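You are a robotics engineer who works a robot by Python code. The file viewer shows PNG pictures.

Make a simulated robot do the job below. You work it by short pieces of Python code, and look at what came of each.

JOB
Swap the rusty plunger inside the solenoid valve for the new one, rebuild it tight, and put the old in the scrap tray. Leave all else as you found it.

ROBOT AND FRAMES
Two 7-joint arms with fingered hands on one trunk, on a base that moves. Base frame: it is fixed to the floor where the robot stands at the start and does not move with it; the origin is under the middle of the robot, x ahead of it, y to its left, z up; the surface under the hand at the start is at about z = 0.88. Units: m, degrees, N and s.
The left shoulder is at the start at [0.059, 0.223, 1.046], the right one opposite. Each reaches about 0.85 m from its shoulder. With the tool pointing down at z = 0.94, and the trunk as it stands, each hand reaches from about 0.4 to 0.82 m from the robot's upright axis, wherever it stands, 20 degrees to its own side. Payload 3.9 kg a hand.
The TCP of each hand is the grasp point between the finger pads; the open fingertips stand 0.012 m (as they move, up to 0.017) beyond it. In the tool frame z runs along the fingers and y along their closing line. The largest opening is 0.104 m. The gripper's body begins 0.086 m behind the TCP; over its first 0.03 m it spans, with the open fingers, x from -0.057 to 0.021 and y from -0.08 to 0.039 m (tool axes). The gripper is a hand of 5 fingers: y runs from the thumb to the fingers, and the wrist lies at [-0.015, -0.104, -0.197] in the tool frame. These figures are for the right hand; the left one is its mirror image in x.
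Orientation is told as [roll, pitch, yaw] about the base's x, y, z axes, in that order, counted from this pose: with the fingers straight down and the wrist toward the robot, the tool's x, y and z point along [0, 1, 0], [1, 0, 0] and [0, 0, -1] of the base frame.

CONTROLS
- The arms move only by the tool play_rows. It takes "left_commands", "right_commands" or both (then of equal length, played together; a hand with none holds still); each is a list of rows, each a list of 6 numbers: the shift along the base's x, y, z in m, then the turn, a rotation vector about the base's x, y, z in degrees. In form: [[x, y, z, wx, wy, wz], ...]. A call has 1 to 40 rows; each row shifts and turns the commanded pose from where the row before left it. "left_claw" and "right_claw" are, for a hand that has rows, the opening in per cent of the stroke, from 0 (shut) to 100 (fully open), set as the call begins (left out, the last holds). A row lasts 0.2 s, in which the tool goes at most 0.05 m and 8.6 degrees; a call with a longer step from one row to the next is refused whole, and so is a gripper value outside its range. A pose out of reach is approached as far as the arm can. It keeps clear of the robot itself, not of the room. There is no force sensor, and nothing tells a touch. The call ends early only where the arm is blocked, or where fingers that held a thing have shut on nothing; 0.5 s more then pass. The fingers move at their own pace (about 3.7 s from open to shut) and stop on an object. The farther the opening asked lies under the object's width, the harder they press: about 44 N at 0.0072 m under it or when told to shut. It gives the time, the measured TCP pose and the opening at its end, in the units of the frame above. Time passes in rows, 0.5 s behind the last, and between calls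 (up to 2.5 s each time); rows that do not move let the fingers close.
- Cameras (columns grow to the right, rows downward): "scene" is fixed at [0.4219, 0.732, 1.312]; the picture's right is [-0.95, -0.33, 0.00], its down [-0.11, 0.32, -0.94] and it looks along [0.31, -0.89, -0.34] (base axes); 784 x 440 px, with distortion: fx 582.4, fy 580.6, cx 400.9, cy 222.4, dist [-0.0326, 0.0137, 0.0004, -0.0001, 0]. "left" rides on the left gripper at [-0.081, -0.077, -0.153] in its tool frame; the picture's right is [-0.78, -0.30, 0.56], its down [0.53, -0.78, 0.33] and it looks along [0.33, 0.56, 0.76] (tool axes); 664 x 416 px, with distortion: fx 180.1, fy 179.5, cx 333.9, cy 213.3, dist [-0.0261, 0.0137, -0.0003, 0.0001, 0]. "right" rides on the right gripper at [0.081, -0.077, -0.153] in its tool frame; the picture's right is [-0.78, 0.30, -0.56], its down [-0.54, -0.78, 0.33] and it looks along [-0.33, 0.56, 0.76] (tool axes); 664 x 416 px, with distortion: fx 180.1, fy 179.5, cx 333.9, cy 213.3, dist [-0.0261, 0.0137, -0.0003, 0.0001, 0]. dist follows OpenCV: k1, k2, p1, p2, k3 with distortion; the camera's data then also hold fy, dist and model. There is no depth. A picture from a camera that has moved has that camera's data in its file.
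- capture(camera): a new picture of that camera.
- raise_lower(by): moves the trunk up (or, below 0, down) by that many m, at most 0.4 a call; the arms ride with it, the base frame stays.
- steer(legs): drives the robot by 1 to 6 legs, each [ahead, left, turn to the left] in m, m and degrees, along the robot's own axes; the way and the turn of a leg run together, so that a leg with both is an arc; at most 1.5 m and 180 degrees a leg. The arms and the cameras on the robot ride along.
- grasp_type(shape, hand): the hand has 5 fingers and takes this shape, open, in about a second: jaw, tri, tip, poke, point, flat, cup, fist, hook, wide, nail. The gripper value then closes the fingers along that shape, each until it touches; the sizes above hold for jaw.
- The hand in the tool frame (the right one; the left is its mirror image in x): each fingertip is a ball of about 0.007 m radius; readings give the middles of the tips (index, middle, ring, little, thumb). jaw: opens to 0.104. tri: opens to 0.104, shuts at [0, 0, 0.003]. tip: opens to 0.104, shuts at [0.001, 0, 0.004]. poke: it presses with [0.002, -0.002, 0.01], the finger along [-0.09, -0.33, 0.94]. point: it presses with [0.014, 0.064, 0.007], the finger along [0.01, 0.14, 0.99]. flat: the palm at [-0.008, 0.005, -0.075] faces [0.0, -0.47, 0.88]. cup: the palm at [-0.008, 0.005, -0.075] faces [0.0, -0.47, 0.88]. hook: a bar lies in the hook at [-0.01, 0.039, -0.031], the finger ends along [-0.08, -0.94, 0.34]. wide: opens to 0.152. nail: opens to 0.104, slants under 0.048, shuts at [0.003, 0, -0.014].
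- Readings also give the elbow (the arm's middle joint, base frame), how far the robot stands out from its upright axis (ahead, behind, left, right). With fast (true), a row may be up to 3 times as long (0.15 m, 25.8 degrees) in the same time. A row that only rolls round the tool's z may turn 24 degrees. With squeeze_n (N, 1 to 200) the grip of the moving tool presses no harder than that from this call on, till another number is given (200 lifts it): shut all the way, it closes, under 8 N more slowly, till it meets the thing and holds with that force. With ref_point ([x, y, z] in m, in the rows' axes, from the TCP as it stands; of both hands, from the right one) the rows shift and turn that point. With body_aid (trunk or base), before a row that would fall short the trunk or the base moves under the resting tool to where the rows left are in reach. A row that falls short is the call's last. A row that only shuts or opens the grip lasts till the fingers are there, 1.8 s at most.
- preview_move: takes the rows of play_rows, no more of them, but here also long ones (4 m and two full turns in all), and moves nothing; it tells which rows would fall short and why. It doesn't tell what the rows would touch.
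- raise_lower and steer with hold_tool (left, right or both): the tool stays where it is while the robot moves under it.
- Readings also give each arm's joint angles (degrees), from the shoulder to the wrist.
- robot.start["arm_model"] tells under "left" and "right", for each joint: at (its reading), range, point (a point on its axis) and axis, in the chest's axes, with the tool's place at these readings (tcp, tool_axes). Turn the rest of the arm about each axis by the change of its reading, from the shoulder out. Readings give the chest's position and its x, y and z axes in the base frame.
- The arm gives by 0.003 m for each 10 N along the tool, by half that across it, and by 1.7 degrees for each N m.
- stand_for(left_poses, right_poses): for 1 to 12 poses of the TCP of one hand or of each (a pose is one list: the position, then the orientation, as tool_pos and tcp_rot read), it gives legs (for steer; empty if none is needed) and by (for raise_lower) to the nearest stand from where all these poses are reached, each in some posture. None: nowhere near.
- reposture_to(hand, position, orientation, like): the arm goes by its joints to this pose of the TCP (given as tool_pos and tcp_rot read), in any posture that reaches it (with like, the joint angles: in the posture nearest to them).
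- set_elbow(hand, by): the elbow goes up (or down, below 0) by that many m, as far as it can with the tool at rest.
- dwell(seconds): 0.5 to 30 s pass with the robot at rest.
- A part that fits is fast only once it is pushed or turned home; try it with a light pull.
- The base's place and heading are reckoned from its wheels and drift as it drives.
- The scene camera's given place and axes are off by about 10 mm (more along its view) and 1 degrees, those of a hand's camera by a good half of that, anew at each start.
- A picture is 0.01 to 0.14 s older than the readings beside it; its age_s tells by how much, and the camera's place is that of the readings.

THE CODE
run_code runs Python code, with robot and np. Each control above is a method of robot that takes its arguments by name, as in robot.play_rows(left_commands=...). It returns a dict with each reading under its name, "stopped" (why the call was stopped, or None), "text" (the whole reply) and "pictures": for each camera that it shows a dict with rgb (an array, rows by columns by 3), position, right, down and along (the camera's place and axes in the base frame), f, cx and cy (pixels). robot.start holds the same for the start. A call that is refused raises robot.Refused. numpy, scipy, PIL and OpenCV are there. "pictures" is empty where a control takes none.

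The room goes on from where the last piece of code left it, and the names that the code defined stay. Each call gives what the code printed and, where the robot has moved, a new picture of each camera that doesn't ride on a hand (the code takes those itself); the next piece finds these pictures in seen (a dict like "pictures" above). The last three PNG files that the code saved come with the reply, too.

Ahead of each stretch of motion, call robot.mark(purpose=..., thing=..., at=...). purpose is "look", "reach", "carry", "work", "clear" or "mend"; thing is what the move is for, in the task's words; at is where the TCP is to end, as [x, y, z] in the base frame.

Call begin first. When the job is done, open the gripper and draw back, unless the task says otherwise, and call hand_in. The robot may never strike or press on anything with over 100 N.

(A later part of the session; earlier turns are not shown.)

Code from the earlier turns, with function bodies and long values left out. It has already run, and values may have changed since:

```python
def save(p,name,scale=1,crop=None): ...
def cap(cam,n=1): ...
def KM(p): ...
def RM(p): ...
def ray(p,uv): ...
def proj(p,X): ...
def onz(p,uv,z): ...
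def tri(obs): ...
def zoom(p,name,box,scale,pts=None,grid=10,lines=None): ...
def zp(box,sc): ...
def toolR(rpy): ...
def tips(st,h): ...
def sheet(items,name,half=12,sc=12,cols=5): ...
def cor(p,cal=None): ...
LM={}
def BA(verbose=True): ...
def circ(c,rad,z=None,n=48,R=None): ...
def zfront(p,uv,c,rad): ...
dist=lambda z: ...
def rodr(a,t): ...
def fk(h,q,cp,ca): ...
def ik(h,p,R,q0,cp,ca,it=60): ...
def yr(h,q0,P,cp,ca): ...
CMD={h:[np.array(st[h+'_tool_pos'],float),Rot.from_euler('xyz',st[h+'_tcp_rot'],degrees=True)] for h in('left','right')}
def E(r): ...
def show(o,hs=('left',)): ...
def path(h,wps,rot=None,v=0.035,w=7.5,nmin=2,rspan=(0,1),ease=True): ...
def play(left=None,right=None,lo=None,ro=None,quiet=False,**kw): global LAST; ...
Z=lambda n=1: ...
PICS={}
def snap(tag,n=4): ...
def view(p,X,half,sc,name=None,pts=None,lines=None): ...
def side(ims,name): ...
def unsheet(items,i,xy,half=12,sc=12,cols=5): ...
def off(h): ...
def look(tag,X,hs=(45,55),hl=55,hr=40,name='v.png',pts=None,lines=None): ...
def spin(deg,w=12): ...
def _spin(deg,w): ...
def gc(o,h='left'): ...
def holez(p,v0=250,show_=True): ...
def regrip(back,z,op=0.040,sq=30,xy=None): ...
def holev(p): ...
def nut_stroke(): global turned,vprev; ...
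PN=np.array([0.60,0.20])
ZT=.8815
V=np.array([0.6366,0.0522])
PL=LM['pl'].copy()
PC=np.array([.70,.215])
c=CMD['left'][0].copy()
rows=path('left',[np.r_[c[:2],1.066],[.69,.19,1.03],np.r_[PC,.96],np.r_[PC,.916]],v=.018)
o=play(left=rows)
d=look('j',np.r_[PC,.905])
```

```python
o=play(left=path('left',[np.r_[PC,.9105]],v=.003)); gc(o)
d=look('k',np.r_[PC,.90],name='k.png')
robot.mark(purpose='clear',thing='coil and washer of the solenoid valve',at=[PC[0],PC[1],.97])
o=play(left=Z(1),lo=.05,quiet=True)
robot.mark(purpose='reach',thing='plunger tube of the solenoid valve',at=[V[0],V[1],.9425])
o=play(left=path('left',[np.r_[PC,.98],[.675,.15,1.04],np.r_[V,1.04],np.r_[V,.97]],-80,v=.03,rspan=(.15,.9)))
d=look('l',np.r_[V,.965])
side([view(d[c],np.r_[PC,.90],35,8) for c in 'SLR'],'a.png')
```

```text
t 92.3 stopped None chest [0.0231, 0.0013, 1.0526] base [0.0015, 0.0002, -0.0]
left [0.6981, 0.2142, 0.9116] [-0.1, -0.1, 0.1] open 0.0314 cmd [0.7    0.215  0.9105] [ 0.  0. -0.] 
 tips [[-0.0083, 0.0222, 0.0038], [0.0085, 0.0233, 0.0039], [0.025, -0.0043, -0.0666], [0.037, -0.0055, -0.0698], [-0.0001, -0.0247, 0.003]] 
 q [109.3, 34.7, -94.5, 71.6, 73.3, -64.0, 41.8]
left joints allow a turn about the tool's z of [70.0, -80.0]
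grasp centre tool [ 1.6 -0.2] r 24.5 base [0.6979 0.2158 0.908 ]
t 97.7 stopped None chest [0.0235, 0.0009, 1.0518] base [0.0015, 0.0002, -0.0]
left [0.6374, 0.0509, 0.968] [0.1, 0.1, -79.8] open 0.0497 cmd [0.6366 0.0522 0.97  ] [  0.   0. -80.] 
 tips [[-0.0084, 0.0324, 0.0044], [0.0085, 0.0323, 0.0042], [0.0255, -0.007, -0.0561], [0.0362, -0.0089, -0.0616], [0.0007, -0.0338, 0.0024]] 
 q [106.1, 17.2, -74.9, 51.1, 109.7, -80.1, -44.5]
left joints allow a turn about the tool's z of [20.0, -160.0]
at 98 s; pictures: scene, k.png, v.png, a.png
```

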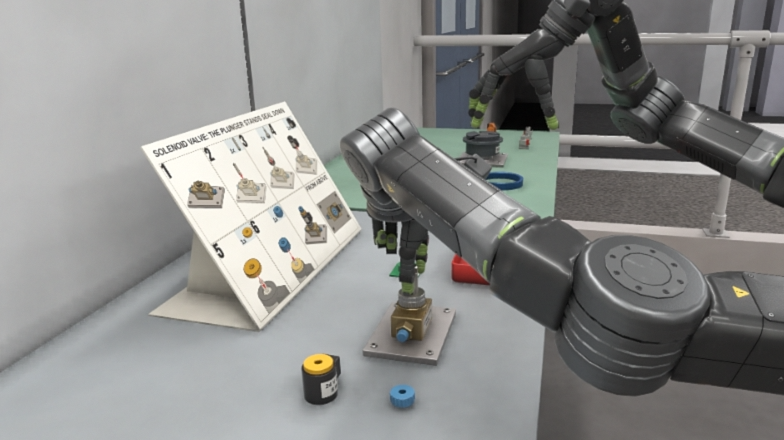

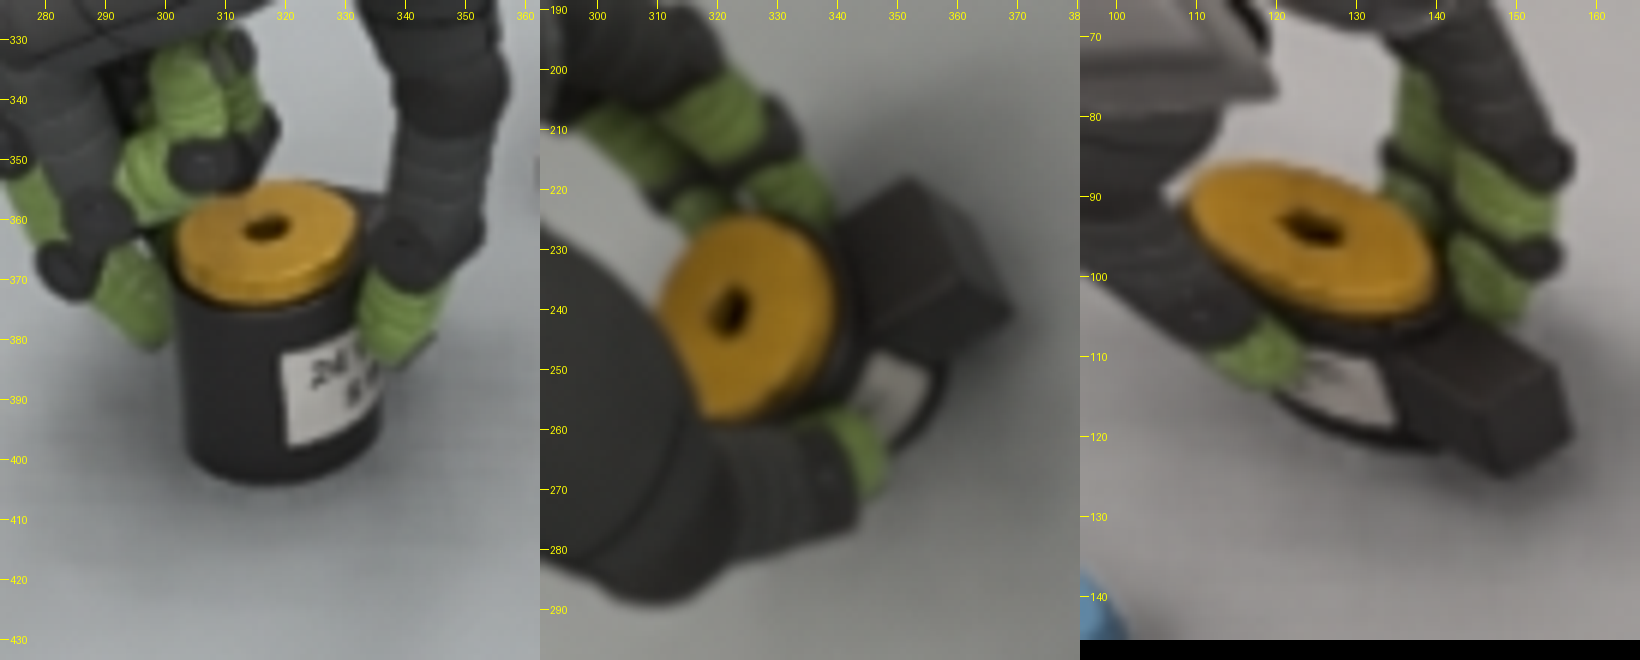

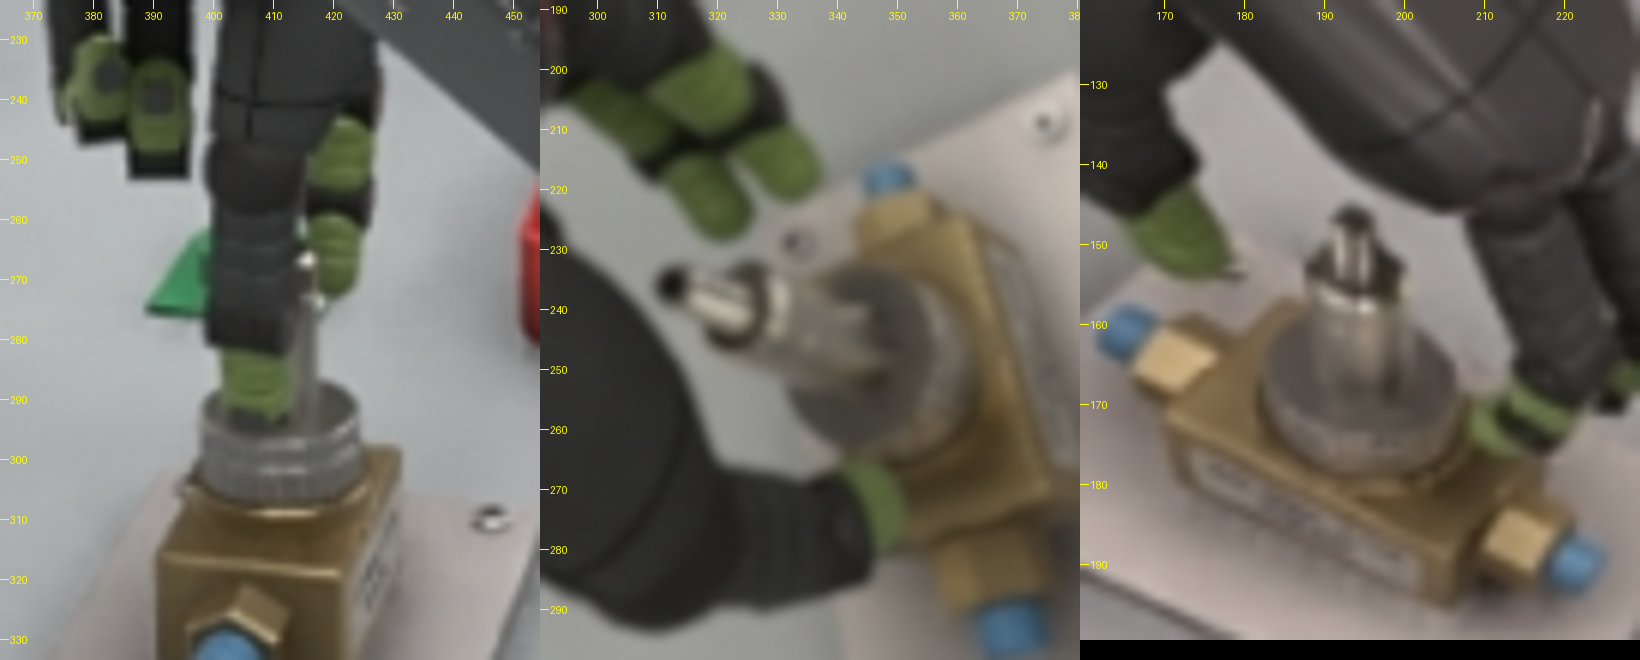

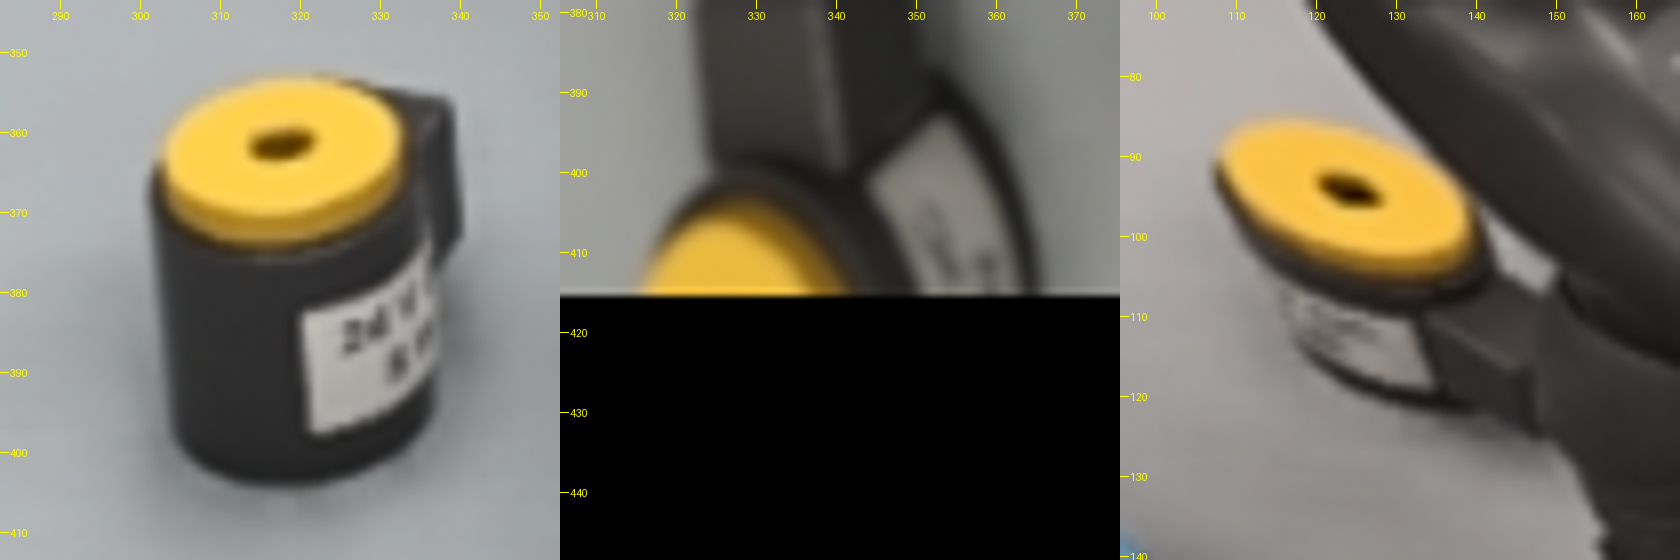

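```python
VC=V+[-.0003,.0008]
o=play(left=path('left',[np.r_[VC,.9425]],v=.012),quiet=True); print(o['left_tool_pos'])
o=play(left=Z(1),lo=0,squeeze_n=30); gc(o)
d=look('m',np.r_[V,.955],name='m.png')
robot.mark(purpose='work',thing='plunger tube of the solenoid valve',at=[V[0],V[1],.943])
o=play(left=spin(145)); gc(o)
d=look('t145',np.r_[V,.965]); turned=145
```

```text
[0.6363, 0.0526, 0.9436]
t 101.3 stopped None chest [0.0234, 0.0009, 1.0518] base [0.0015, 0.0002, -0.0]
left [0.6363, 0.0524, 0.9433] [0.1, 0.1, -79.7] open 0.0227 cmd [0.6363 0.053  0.9425] [  0.   0. -80.] 
 tips [[-0.009, 0.0203, 0.0037], [0.0102, 0.0194, 0.0039], [0.0253, -0.0043, -0.0647], [0.037, -0.0059, -0.0698], [-0.001, -0.0214, 0.0025]] 
 q [103.3, 18.3, -74.9, 53.5, 108.3, -77.8, -44.5]
left joints allow a turn about the tool's z of [20.0, -160.0]
grasp centre tool [-0.3  0.3] r 21.8 base [0.6361 0.052  0.9399]
t 104.5 stopped None chest [0.0224, -0.001, 1.0522] base [0.0015, 0.0002, -0.0]
left [0.6349, 0.053, 0.9433] [-0.1, -0.3, 65.1] open 0.0216 cmd [0.6363 0.053  0.9425] [ 0.  0. 65.] 
 tips [[-0.0105, 0.0193, 0.0044], [0.0102, 0.0194, 0.0039], [0.0247, -0.0039, -0.0661], [0.0375, -0.0064, -0.0705], [0.002, -0.0224, 0.0031]] 
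 q [114.7, -1.7, -99.0, 52.0, 73.0, -107.8, 112.0]
left joints allow a turn about the tool's z of [170.0, -20.0]
grasp centre tool [-0.1 -0.3] r 22.2 base [0.6348 0.0527 0.9395]
at 105 s; pictures: scene, m.png, v.png
```

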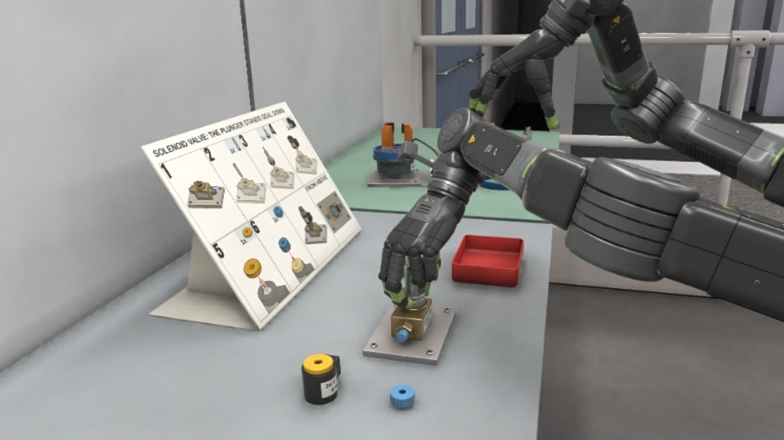

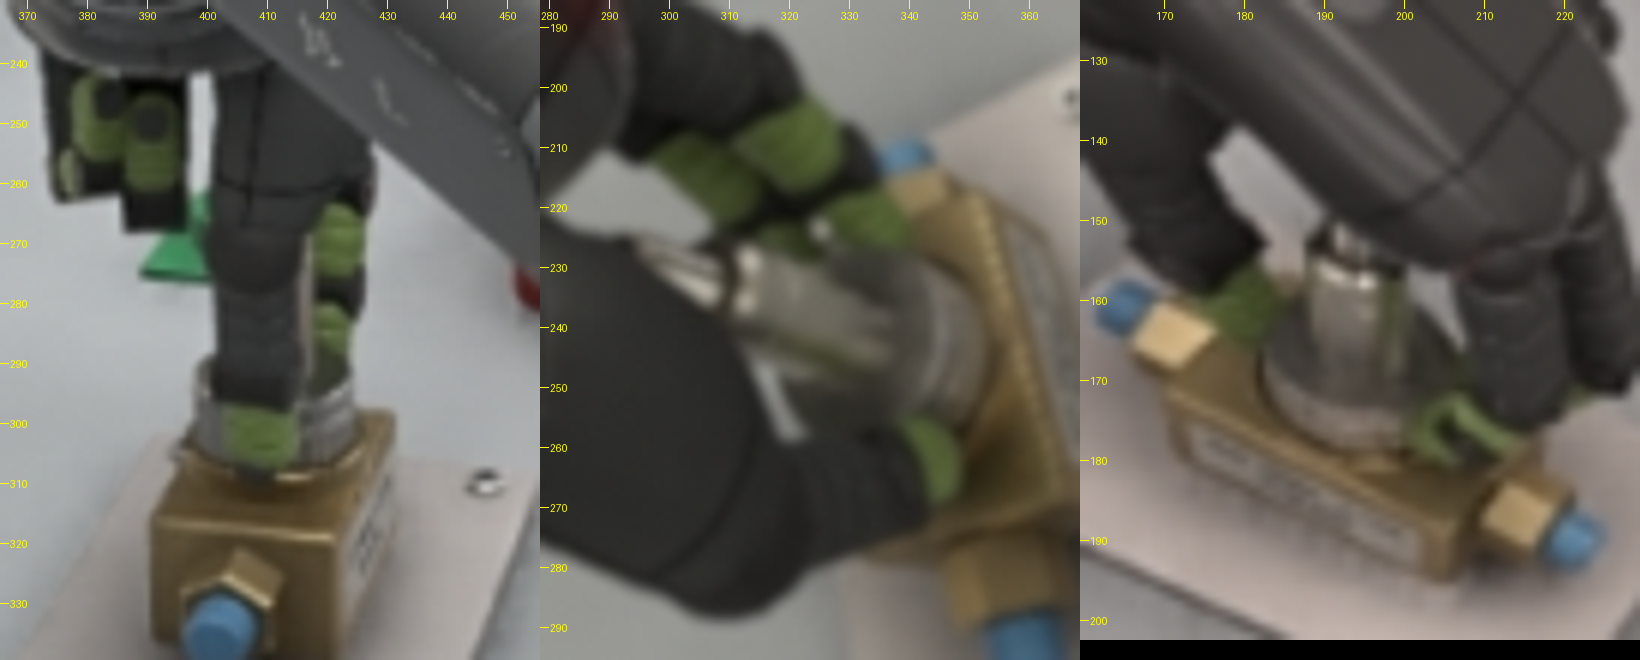

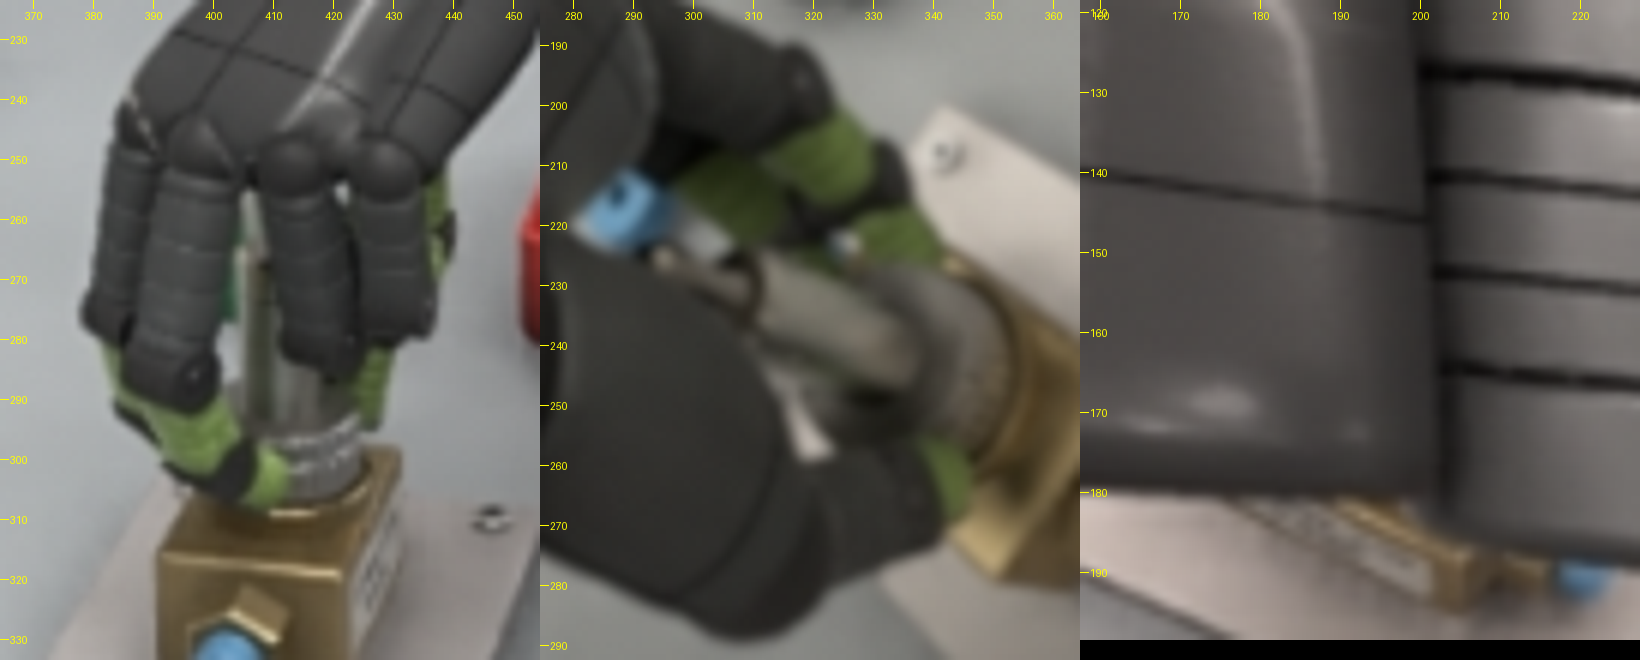

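```python
def edgev(p):
    pr=p['rgb'][296:310,415:419,2].mean(1).astype(float); g=-np.diff(pr)
    i=int(np.argmin(pr)); 
    return pr.round().astype(int).tolist()
def tstrip(keys,name='a.png'): side([zoom(PICS[k]['S'],None,(402,284,430,316),10,grid=5) for k in keys],name)
def tube_stroke(lift=True):
    global turned
    regrip(-145,.9425+turned/360*.0015,op=.044,sq=16)
    r_=spin(145,14); r_[-1,2]=.0033 if lift else .0006
    o=play(left=r_,quiet=True); turned+=145; gc(o); print(o['left_tool_pos'],CMD['left'][0].round(4),o['left_fingertips'][:2])
    d=look('t%d'%turned,np.r_[V,.965]); print('turned',turned,edgev(d['S']))
print(edgev(PICS['l']['S']),edgev(PICS['t145']['S']))
tube_stroke(False);tube_stroke()
tstrip(['l','t145','t290','t435'])
```

```text
[91, 108, 101, 92, 91, 100, 104, 88, 82, 81, 75, 57, 63, 94] [98, 120, 96, 84, 90, 112, 104, 84, 80, 79, 76, 52, 54, 90]
open at [0.6365, 0.0537, 0.9426] 0.0446
grip 111.7 0.0287
grasp centre tool [ 1.2 -0.6] r 22.6 base [0.6374 0.0544 0.9384]
grasp centre tool [-0.3  0.7] r 21.9 base [0.6358 0.0515 0.9398]
[0.6353, 0.051, 0.9436] [0.6363 0.053  0.9437] [[-0.009, 0.0208, 0.0044], [0.0082, 0.0209, 0.0041]]
turned 290 [98, 105, 96, 90, 96, 118, 98, 88, 86, 84, 73, 42, 51, 90]
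open at [0.6346, 0.0522, 0.9439] 0.0434
grip 120.6 0.0294
grasp centre tool [0.5 0.2] r 22.3 base [0.6353 0.052  0.9391]
grasp centre tool [ 0.1 -0.2] r 22.3 base [0.636  0.0522 0.9405]
[0.6362, 0.0523, 0.9442] [0.6363 0.053  0.947 ] [[-0.0095, 0.02, 0.0043], [0.0088, 0.0204, 0.004]]
turned 435 [107, 110, 96, 92, 106, 119, 98, 88, 88, 86, 72, 34, 49, 91]
at 123 s; pictures: scene, v.png, a.png
```

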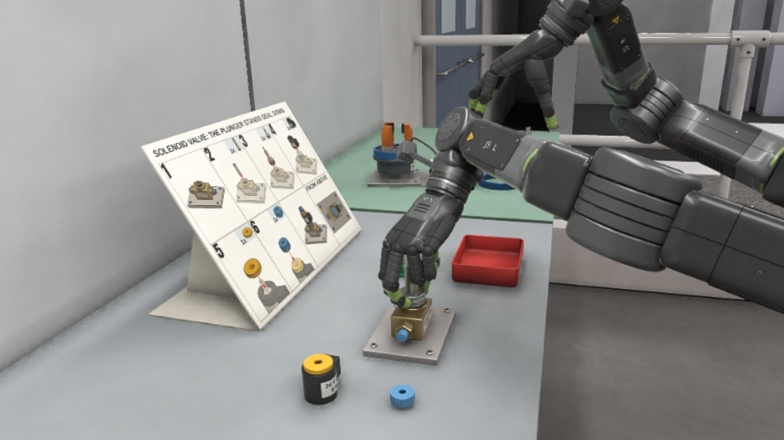

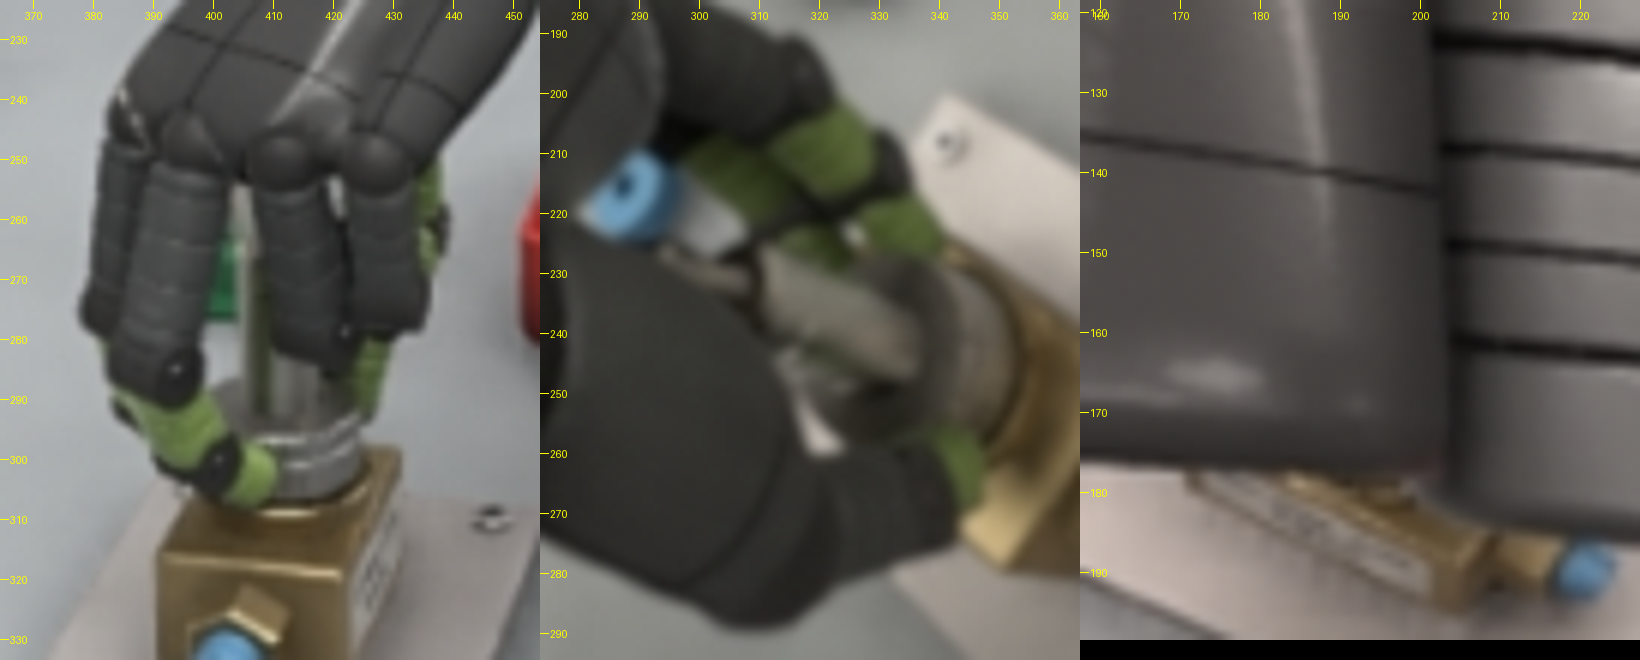

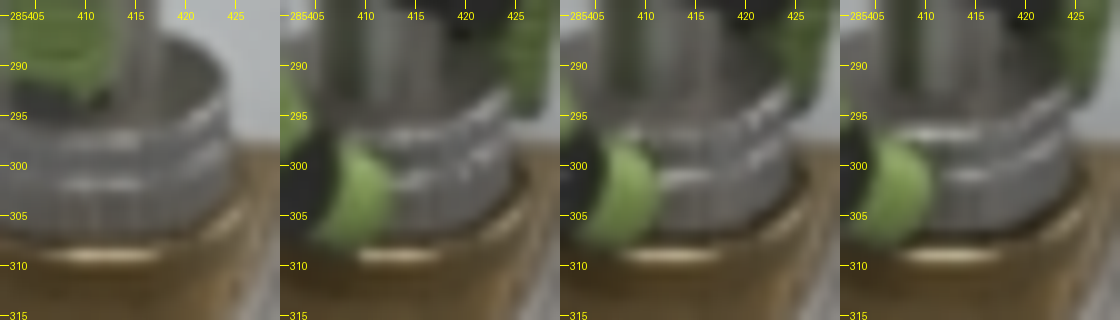

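```python
def edgev(p):
    pr=p['rgb'][299:310,415:419,2].mean(1).astype(float); i=int(np.argmax(pr<62))
    return round(299+i-1+(pr[i-1]-62)/(pr[i-1]-pr[i]),2)
print([edgev(PICS[k]['S']) for k in ['l','t145','t290','t435']])
def tube_stroke():
    global turned
    v0=edgev(PICS['t%d'%turned]['S'])
    regrip(-145,.9425+turned/360*.001,op=.044,sq=16)
    r_=spin(145,14); r_[-1,2]=.0035
    o=play(left=r_,quiet=True); turned+=145; gc(o); print(o['left_tool_pos'],CMD['left'][0].round(4),o['left_fingertips'][:2])
    d=look('t%d'%turned,np.r_[V,.965]); v=edgev(d['S']); print('turned',turned,v)
    return v0-v>.7 or bool(o['stopped'])
for k in range(3):
    if tube_stroke(): print('free?'); break
tstrip([k for k in PICS if k[0]=='t'][-5:])
```

```text
[np.float64(306.72), np.float64(306.58), np.float64(306.36), np.float64(306.27)]
open at [0.6339, 0.0529, 0.943] 0.044
grip 128.8 0.028
grasp centre tool [-0.2  0.7] r 22.1 base [0.6338 0.0517 0.9389]
grasp centre tool [ 1.3 -0.4] r 22.6 base [0.6358 0.051  0.9409]
[0.6371, 0.0508, 0.9446] [0.6363 0.053  0.9472] [[-0.0091, 0.0197, 0.0036], [0.0089, 0.0209, 0.0043]]
turned 580 306.14
open at [0.6343, 0.0536, 0.9434] 0.0443
grip 137.1 0.0306
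grasp centre tool [1.4 0.6] r 22.6 base [0.6378 0.052  0.94  ]
grasp centre tool [ 1.7 -0. ] r 22.2 base [0.6337 0.0513 0.9401]
[0.6352, 0.0506, 0.9438] [0.6363 0.053  0.9476] [[-0.0088, 0.0196, 0.0037], [0.008, 0.0213, 0.0042]]
turned 725 305.85
open at [0.6347, 0.053, 0.9437] 0.0446
grip 145.3 0.0272
grasp centre tool [0.3 0.3] r 22.4 base [0.6353 0.053  0.9406]
grasp centre tool [0.5 0.3] r 22.4 base [0.6354 0.0519 0.943 ]
[0.6357, 0.0514, 0.9458] [0.6363 0.053  0.948 ] [[-0.0097, 0.0203, 0.0031], [0.0079, 0.0215, 0.0026]]
turned 870 305.57
at 148 s; pictures: scene, v.png, a.png
```

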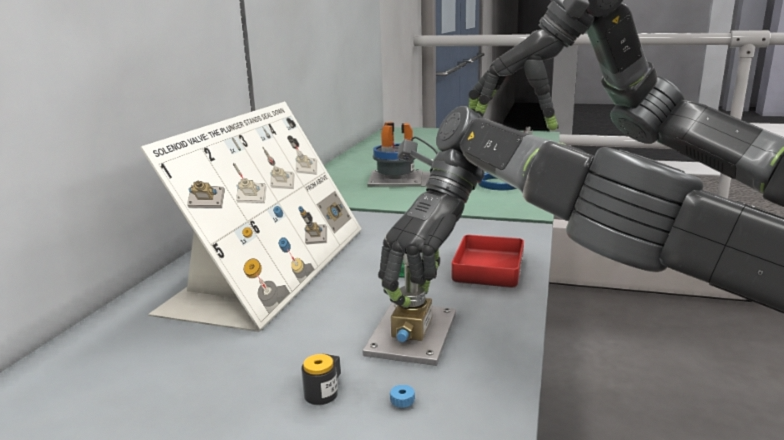

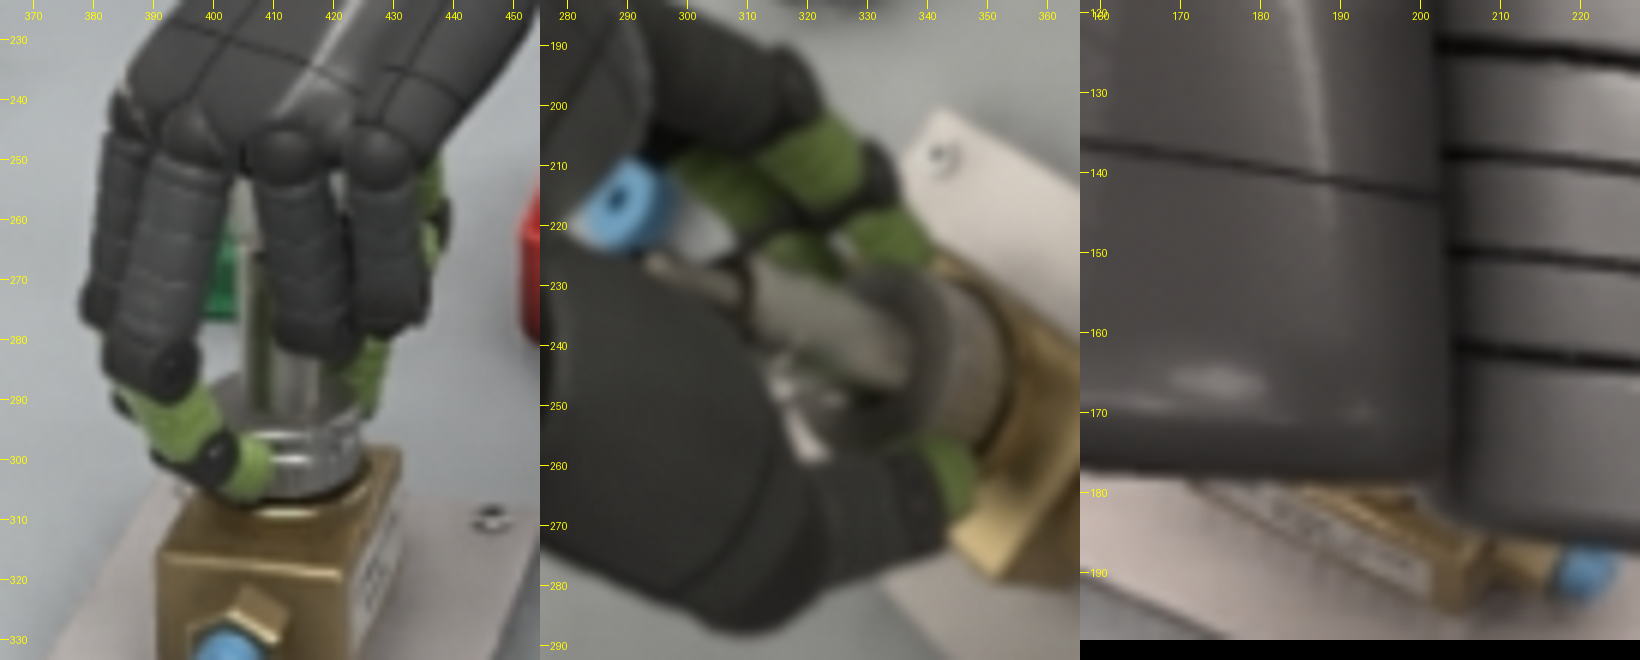

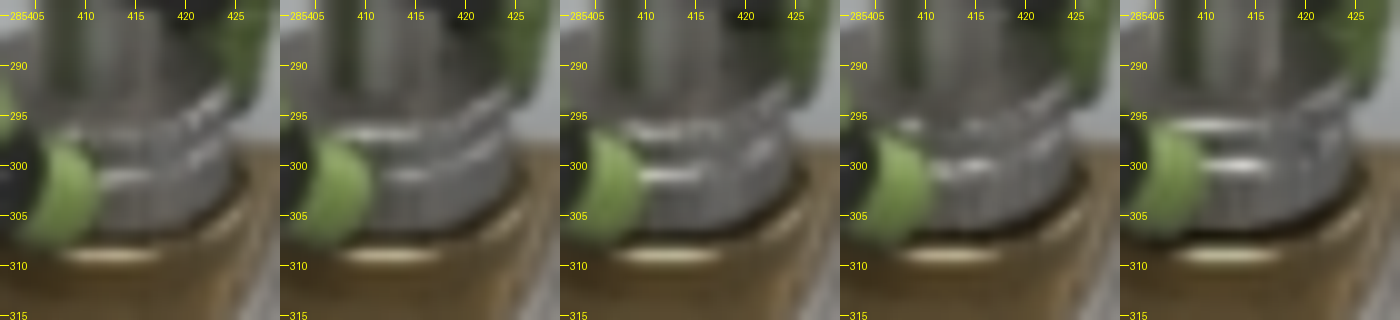

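```python
for k in range(2):
    if tube_stroke(): print('free?'); break
tstrip([k for k in PICS if k[0]=='t'][-5:])
```

```text
open at [0.6341, 0.0518, 0.9458] 0.0433
grip 153.5 0.0278
grasp centre tool [1.7 0.2] r 22.5 base [0.6356 0.0527 0.9402]
grasp centre tool [0.7 0.1] r 22.2 base [0.6351 0.0523 0.9426]
[0.6358, 0.052, 0.9464] [0.6363 0.053  0.9484] [[-0.0088, 0.0201, 0.0042], [0.0081, 0.021, 0.0039]]
turned 1015 305.39
open at [0.6345, 0.0531, 0.9454] 0.043
grip 162.0 0.0284
grasp centre tool [0.9 0.6] r 22.7 base [0.6354 0.0534 0.9411]
grasp centre tool [-1.   0.5] r 22.1 base [0.6358 0.0526 0.9447]
[0.6347, 0.0526, 0.9482] [0.6363 0.053  0.9488] [[-0.0095, 0.0208, 0.0042], [0.0094, 0.0199, 0.0032]]
turned 1160 303.31
free?
at 165 s; pictures: scene, v.png, a.png
```

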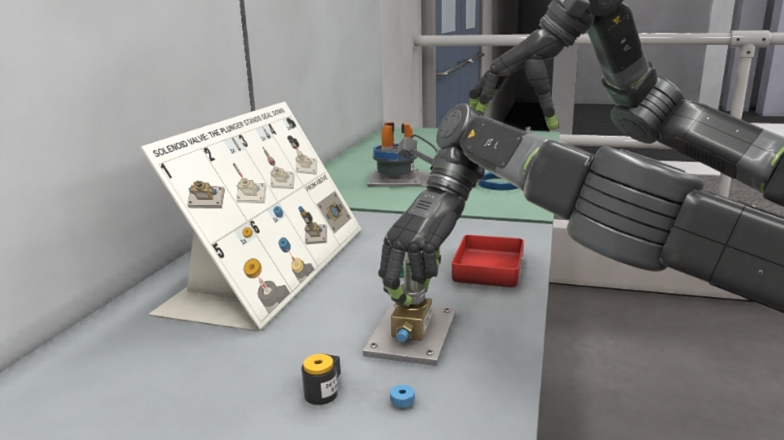

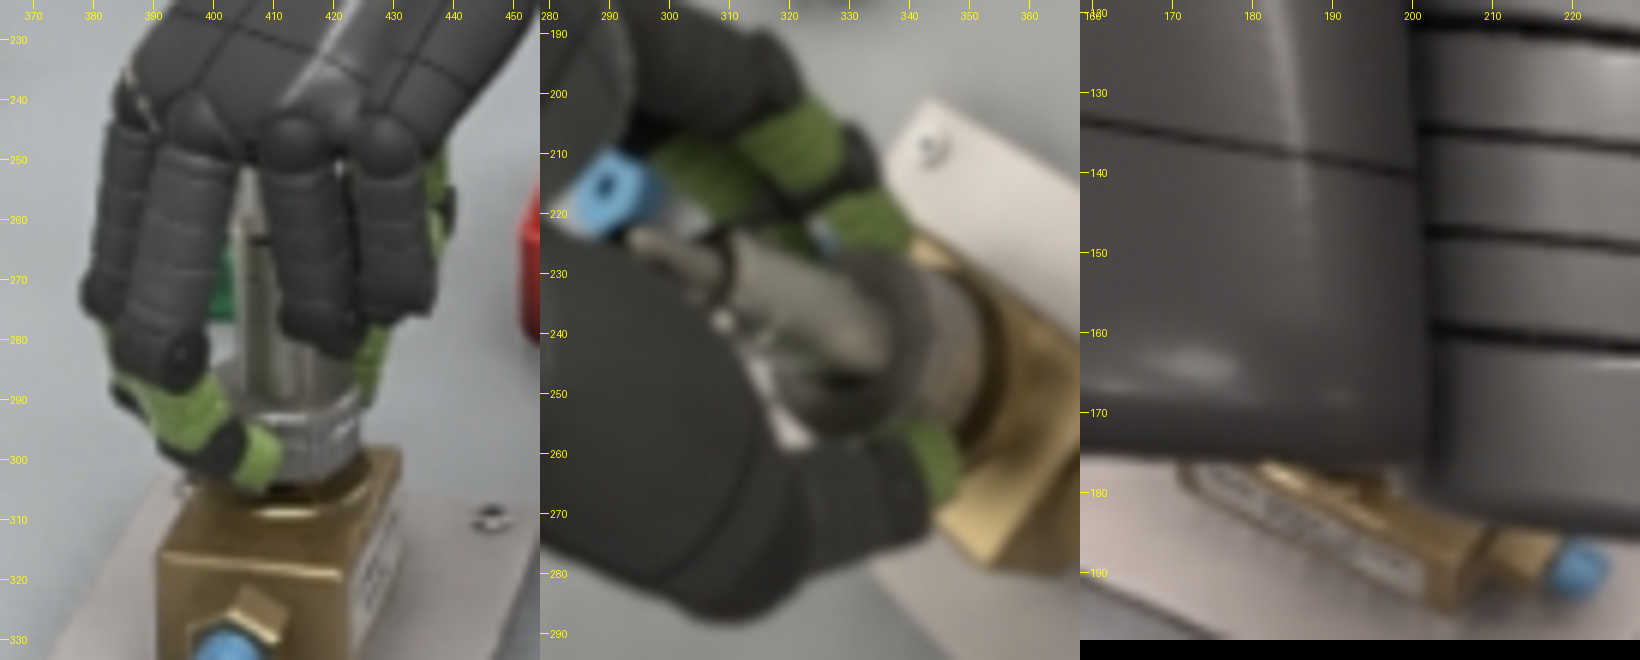

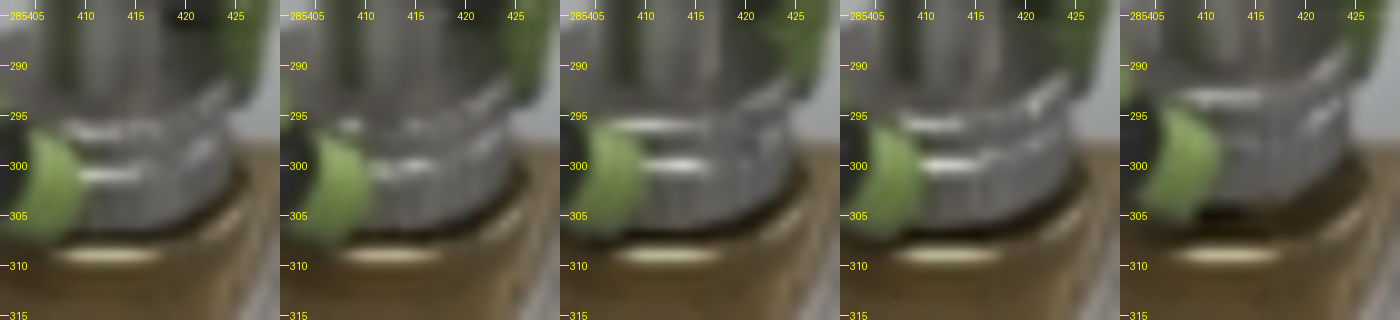

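```python
robot.mark(purpose='carry',thing='plunger tube of the solenoid valve',at=[V[0],V[1],1.01])
o=play(left=path('left',[np.r_[VC,1.012]],20,v=.008)); gc(o)
d=look('p',np.r_[V,.975],hs=(45,65),hl=65,hr=48)
```

```text
t 167.3 stopped None chest [0.0241, -0.0012, 1.0527] base [0.0015, 0.0002, -0.0]
left [0.6349, 0.0521, 1.0106] [0.1, 0.1, 19.8] open 0.0273 cmd [0.6363 0.053  1.012 ] [ 0.  0. 20.] 
 tips [[-0.0093, 0.02, 0.004], [0.009, 0.0216, 0.0039], [0.025, -0.0041, -0.0647], [0.0365, -0.0049, -0.0713], [0.0012, -0.0219, 0.0029]] 
 q [122.4, 13.3, -95.3, 72.2, 74.6, -88.9, 77.2]
left joints allow a turn about the tool's z of [110.0, -60.0]
grasp centre tool [1.6 0.5] r 22.4 base [0.6348 0.0538 1.007 ]
at 167 s; pictures: scene, v.png
```

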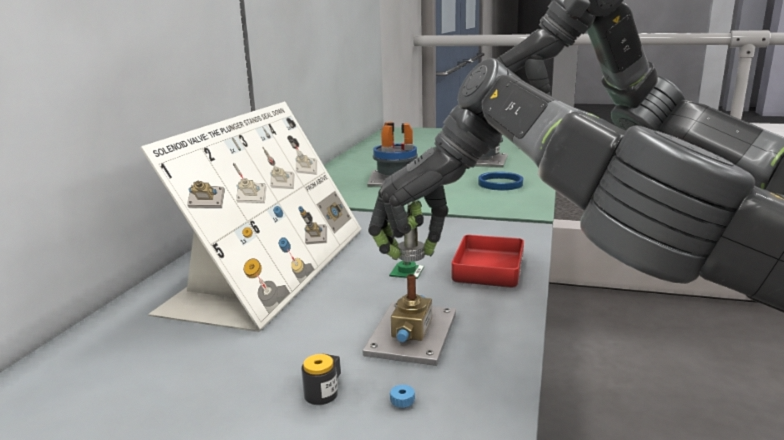

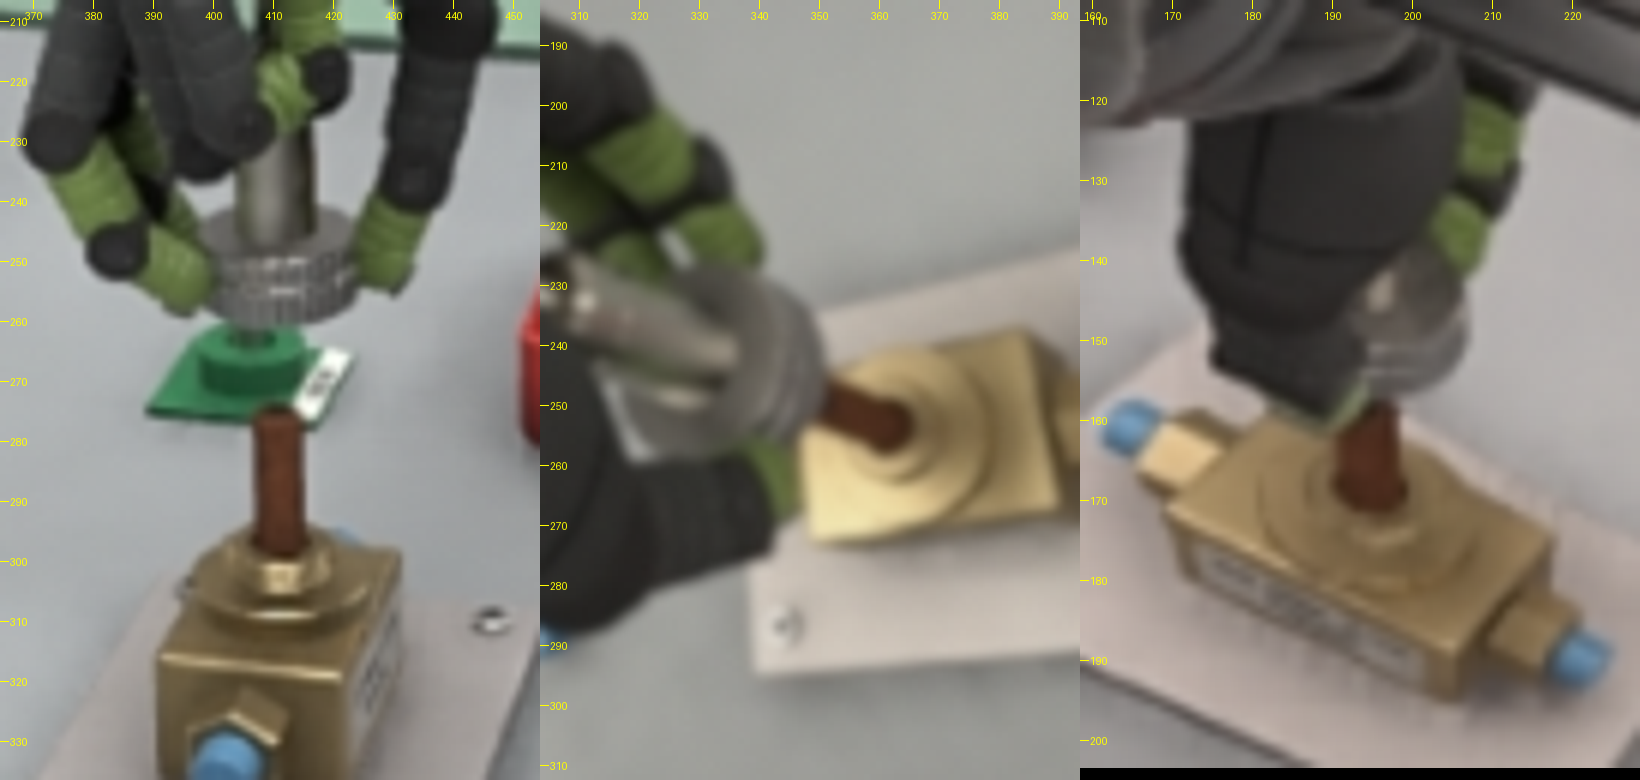

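```python
d=PICS['p'];Sc=cor(d['S'])
for uv in [(539,430),(544,340),(548,280)]: print(onz(Sc,uv,ZT).round(3))
cs=[(.0055,.971),(.0055,.937),(.0115,.937),(.0115,.930),(.020,.930)]
PL=LM['pl'].copy()
cp_=[(.0055,.9326),(.015,.896),(.015,.884),(.007,.896)]
side([zoom(d['S'],None,(385,235,435,320),12,lines=[proj(Sc,circ(V,a,b)) for a,b in cs]+[proj(Sc,circ(PL,a,b)) for a,b in cp_]),zoom(d['S'],None,(385,235,435,320),12),view(d['L'],np.r_[V,.94],22,12,lines=[circ(V,a,b) for a,b in cs])],'a.png')
for yaw in (20,30):
    print(robot.preview_move(right_commands=[list(np.r_[V,1.02]-CMD['right'][0])+[0,0,yaw],[0,0,-.055,0,0,0],[0,0,.06,0,0,0],[-.1,-.39,0,0,0,0]],left_commands=[list(np.r_[.54,.26,.893]-CMD['left'][0])+[0,0,-20]]+[[0]*6]*3)['text'][:400])
```

```text
[0.445 0.206 0.882]
[0.458 0.019 0.882]
[ 0.471 -0.173  0.882]
every row is in reach
left fingertips at the last pose, as now bent (base frame): [[0.559, 0.249, 0.889], [0.56, 0.268, 0.889], [0.534, 0.284, 0.958], [0.534, 0.296, 0.964], [0.517, 0.26, 0.89]]
right fingertips at the last pose, as now bent (base frame): [[0.588, -0.313, 1.022], [0.594, -0.328, 1.021], [0.6, -0.344, 1.025], [0.604, -0.359, 1.044], [0.48, -0.358, 1.023]]
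right hand would fall short: row 4 (row 4: joint 7 at its end (1 is at the shoulder); short by 0.064 m and 0.0 degrees; another posture of the arm reaches the last pose; with body_aid the robot looks for a place from which the rows are in reach)
left fingertips at the last pose, as now bent (base frame): [[0.559, 0.249, 0.889], [0.56, 0.268, 0.889], [0.534, 0.284, 0.958], [0.534, 0.296, 0.964], [0
at 167 s; pictures: scene, a.png
```

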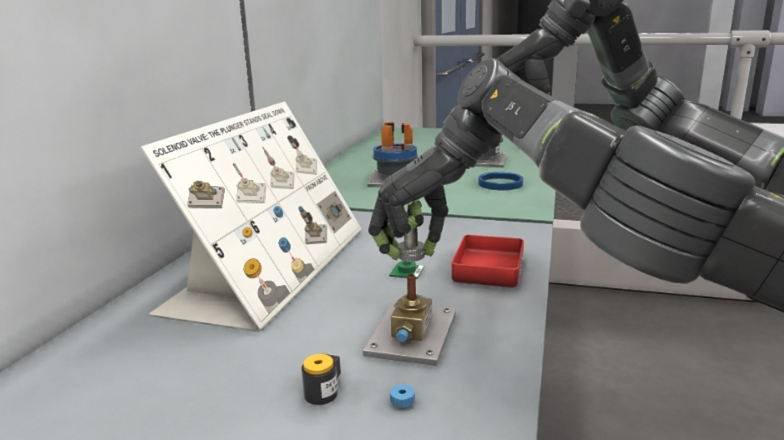

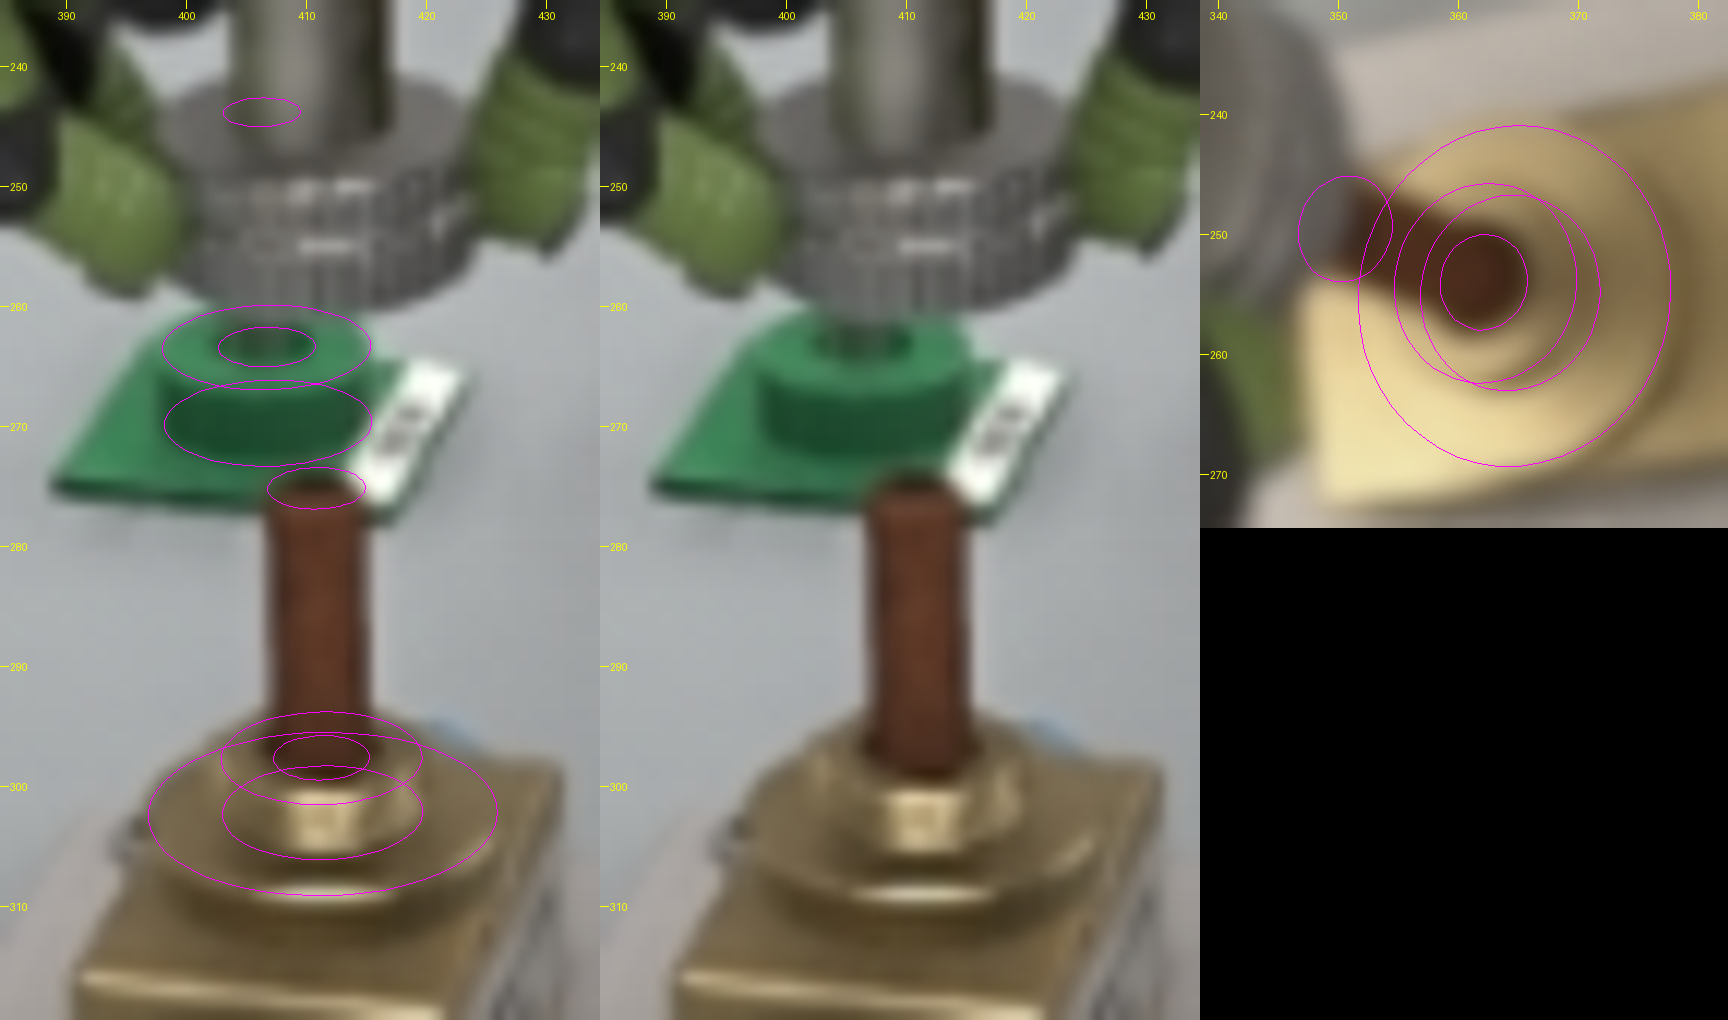

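```python
PT=np.array([.535,.25])
robot.mark(purpose='carry',thing='plunger tube of the solenoid valve',at=[PT[0],PT[1],.893])
rows=path('left',[[.555,.21,1.0],np.r_[PT,.94],np.r_[PT,.899]],0,v=.028)
rows=np.vstack([rows,[[0,0,-.004,0,0,0],[0,0,-.002,0,0,0]]])
o=play(left=rows); gc(o)
d=look('q',np.r_[PT,.91])
```

```text
t 171.5 stopped None chest [0.0222, 0.0003, 1.0526] base [0.0015, 0.0002, -0.0]
left [0.5339, 0.2498, 0.8938] [0.1, 0.2, -0.1] open 0.0272 cmd [0.535 0.25  0.893] [0. 0. 0.] 
 tips [[-0.0079, 0.0211, 0.0035], [0.0094, 0.0193, 0.0043], [0.025, -0.0041, -0.0647], [0.0365, -0.0049, -0.0713], [-0.0009, -0.0213, 0.0032]] 
 q [114.4, 60.0, -98.9, 114.8, 66.7, -69.7, 59.8]
left joints allow a turn about the tool's z of [200.0, -140.0]
grasp centre tool [-1.3  0.4] r 21.7 base [0.5343 0.2485 0.8901]
at 171 s; pictures: scene, v.png
```

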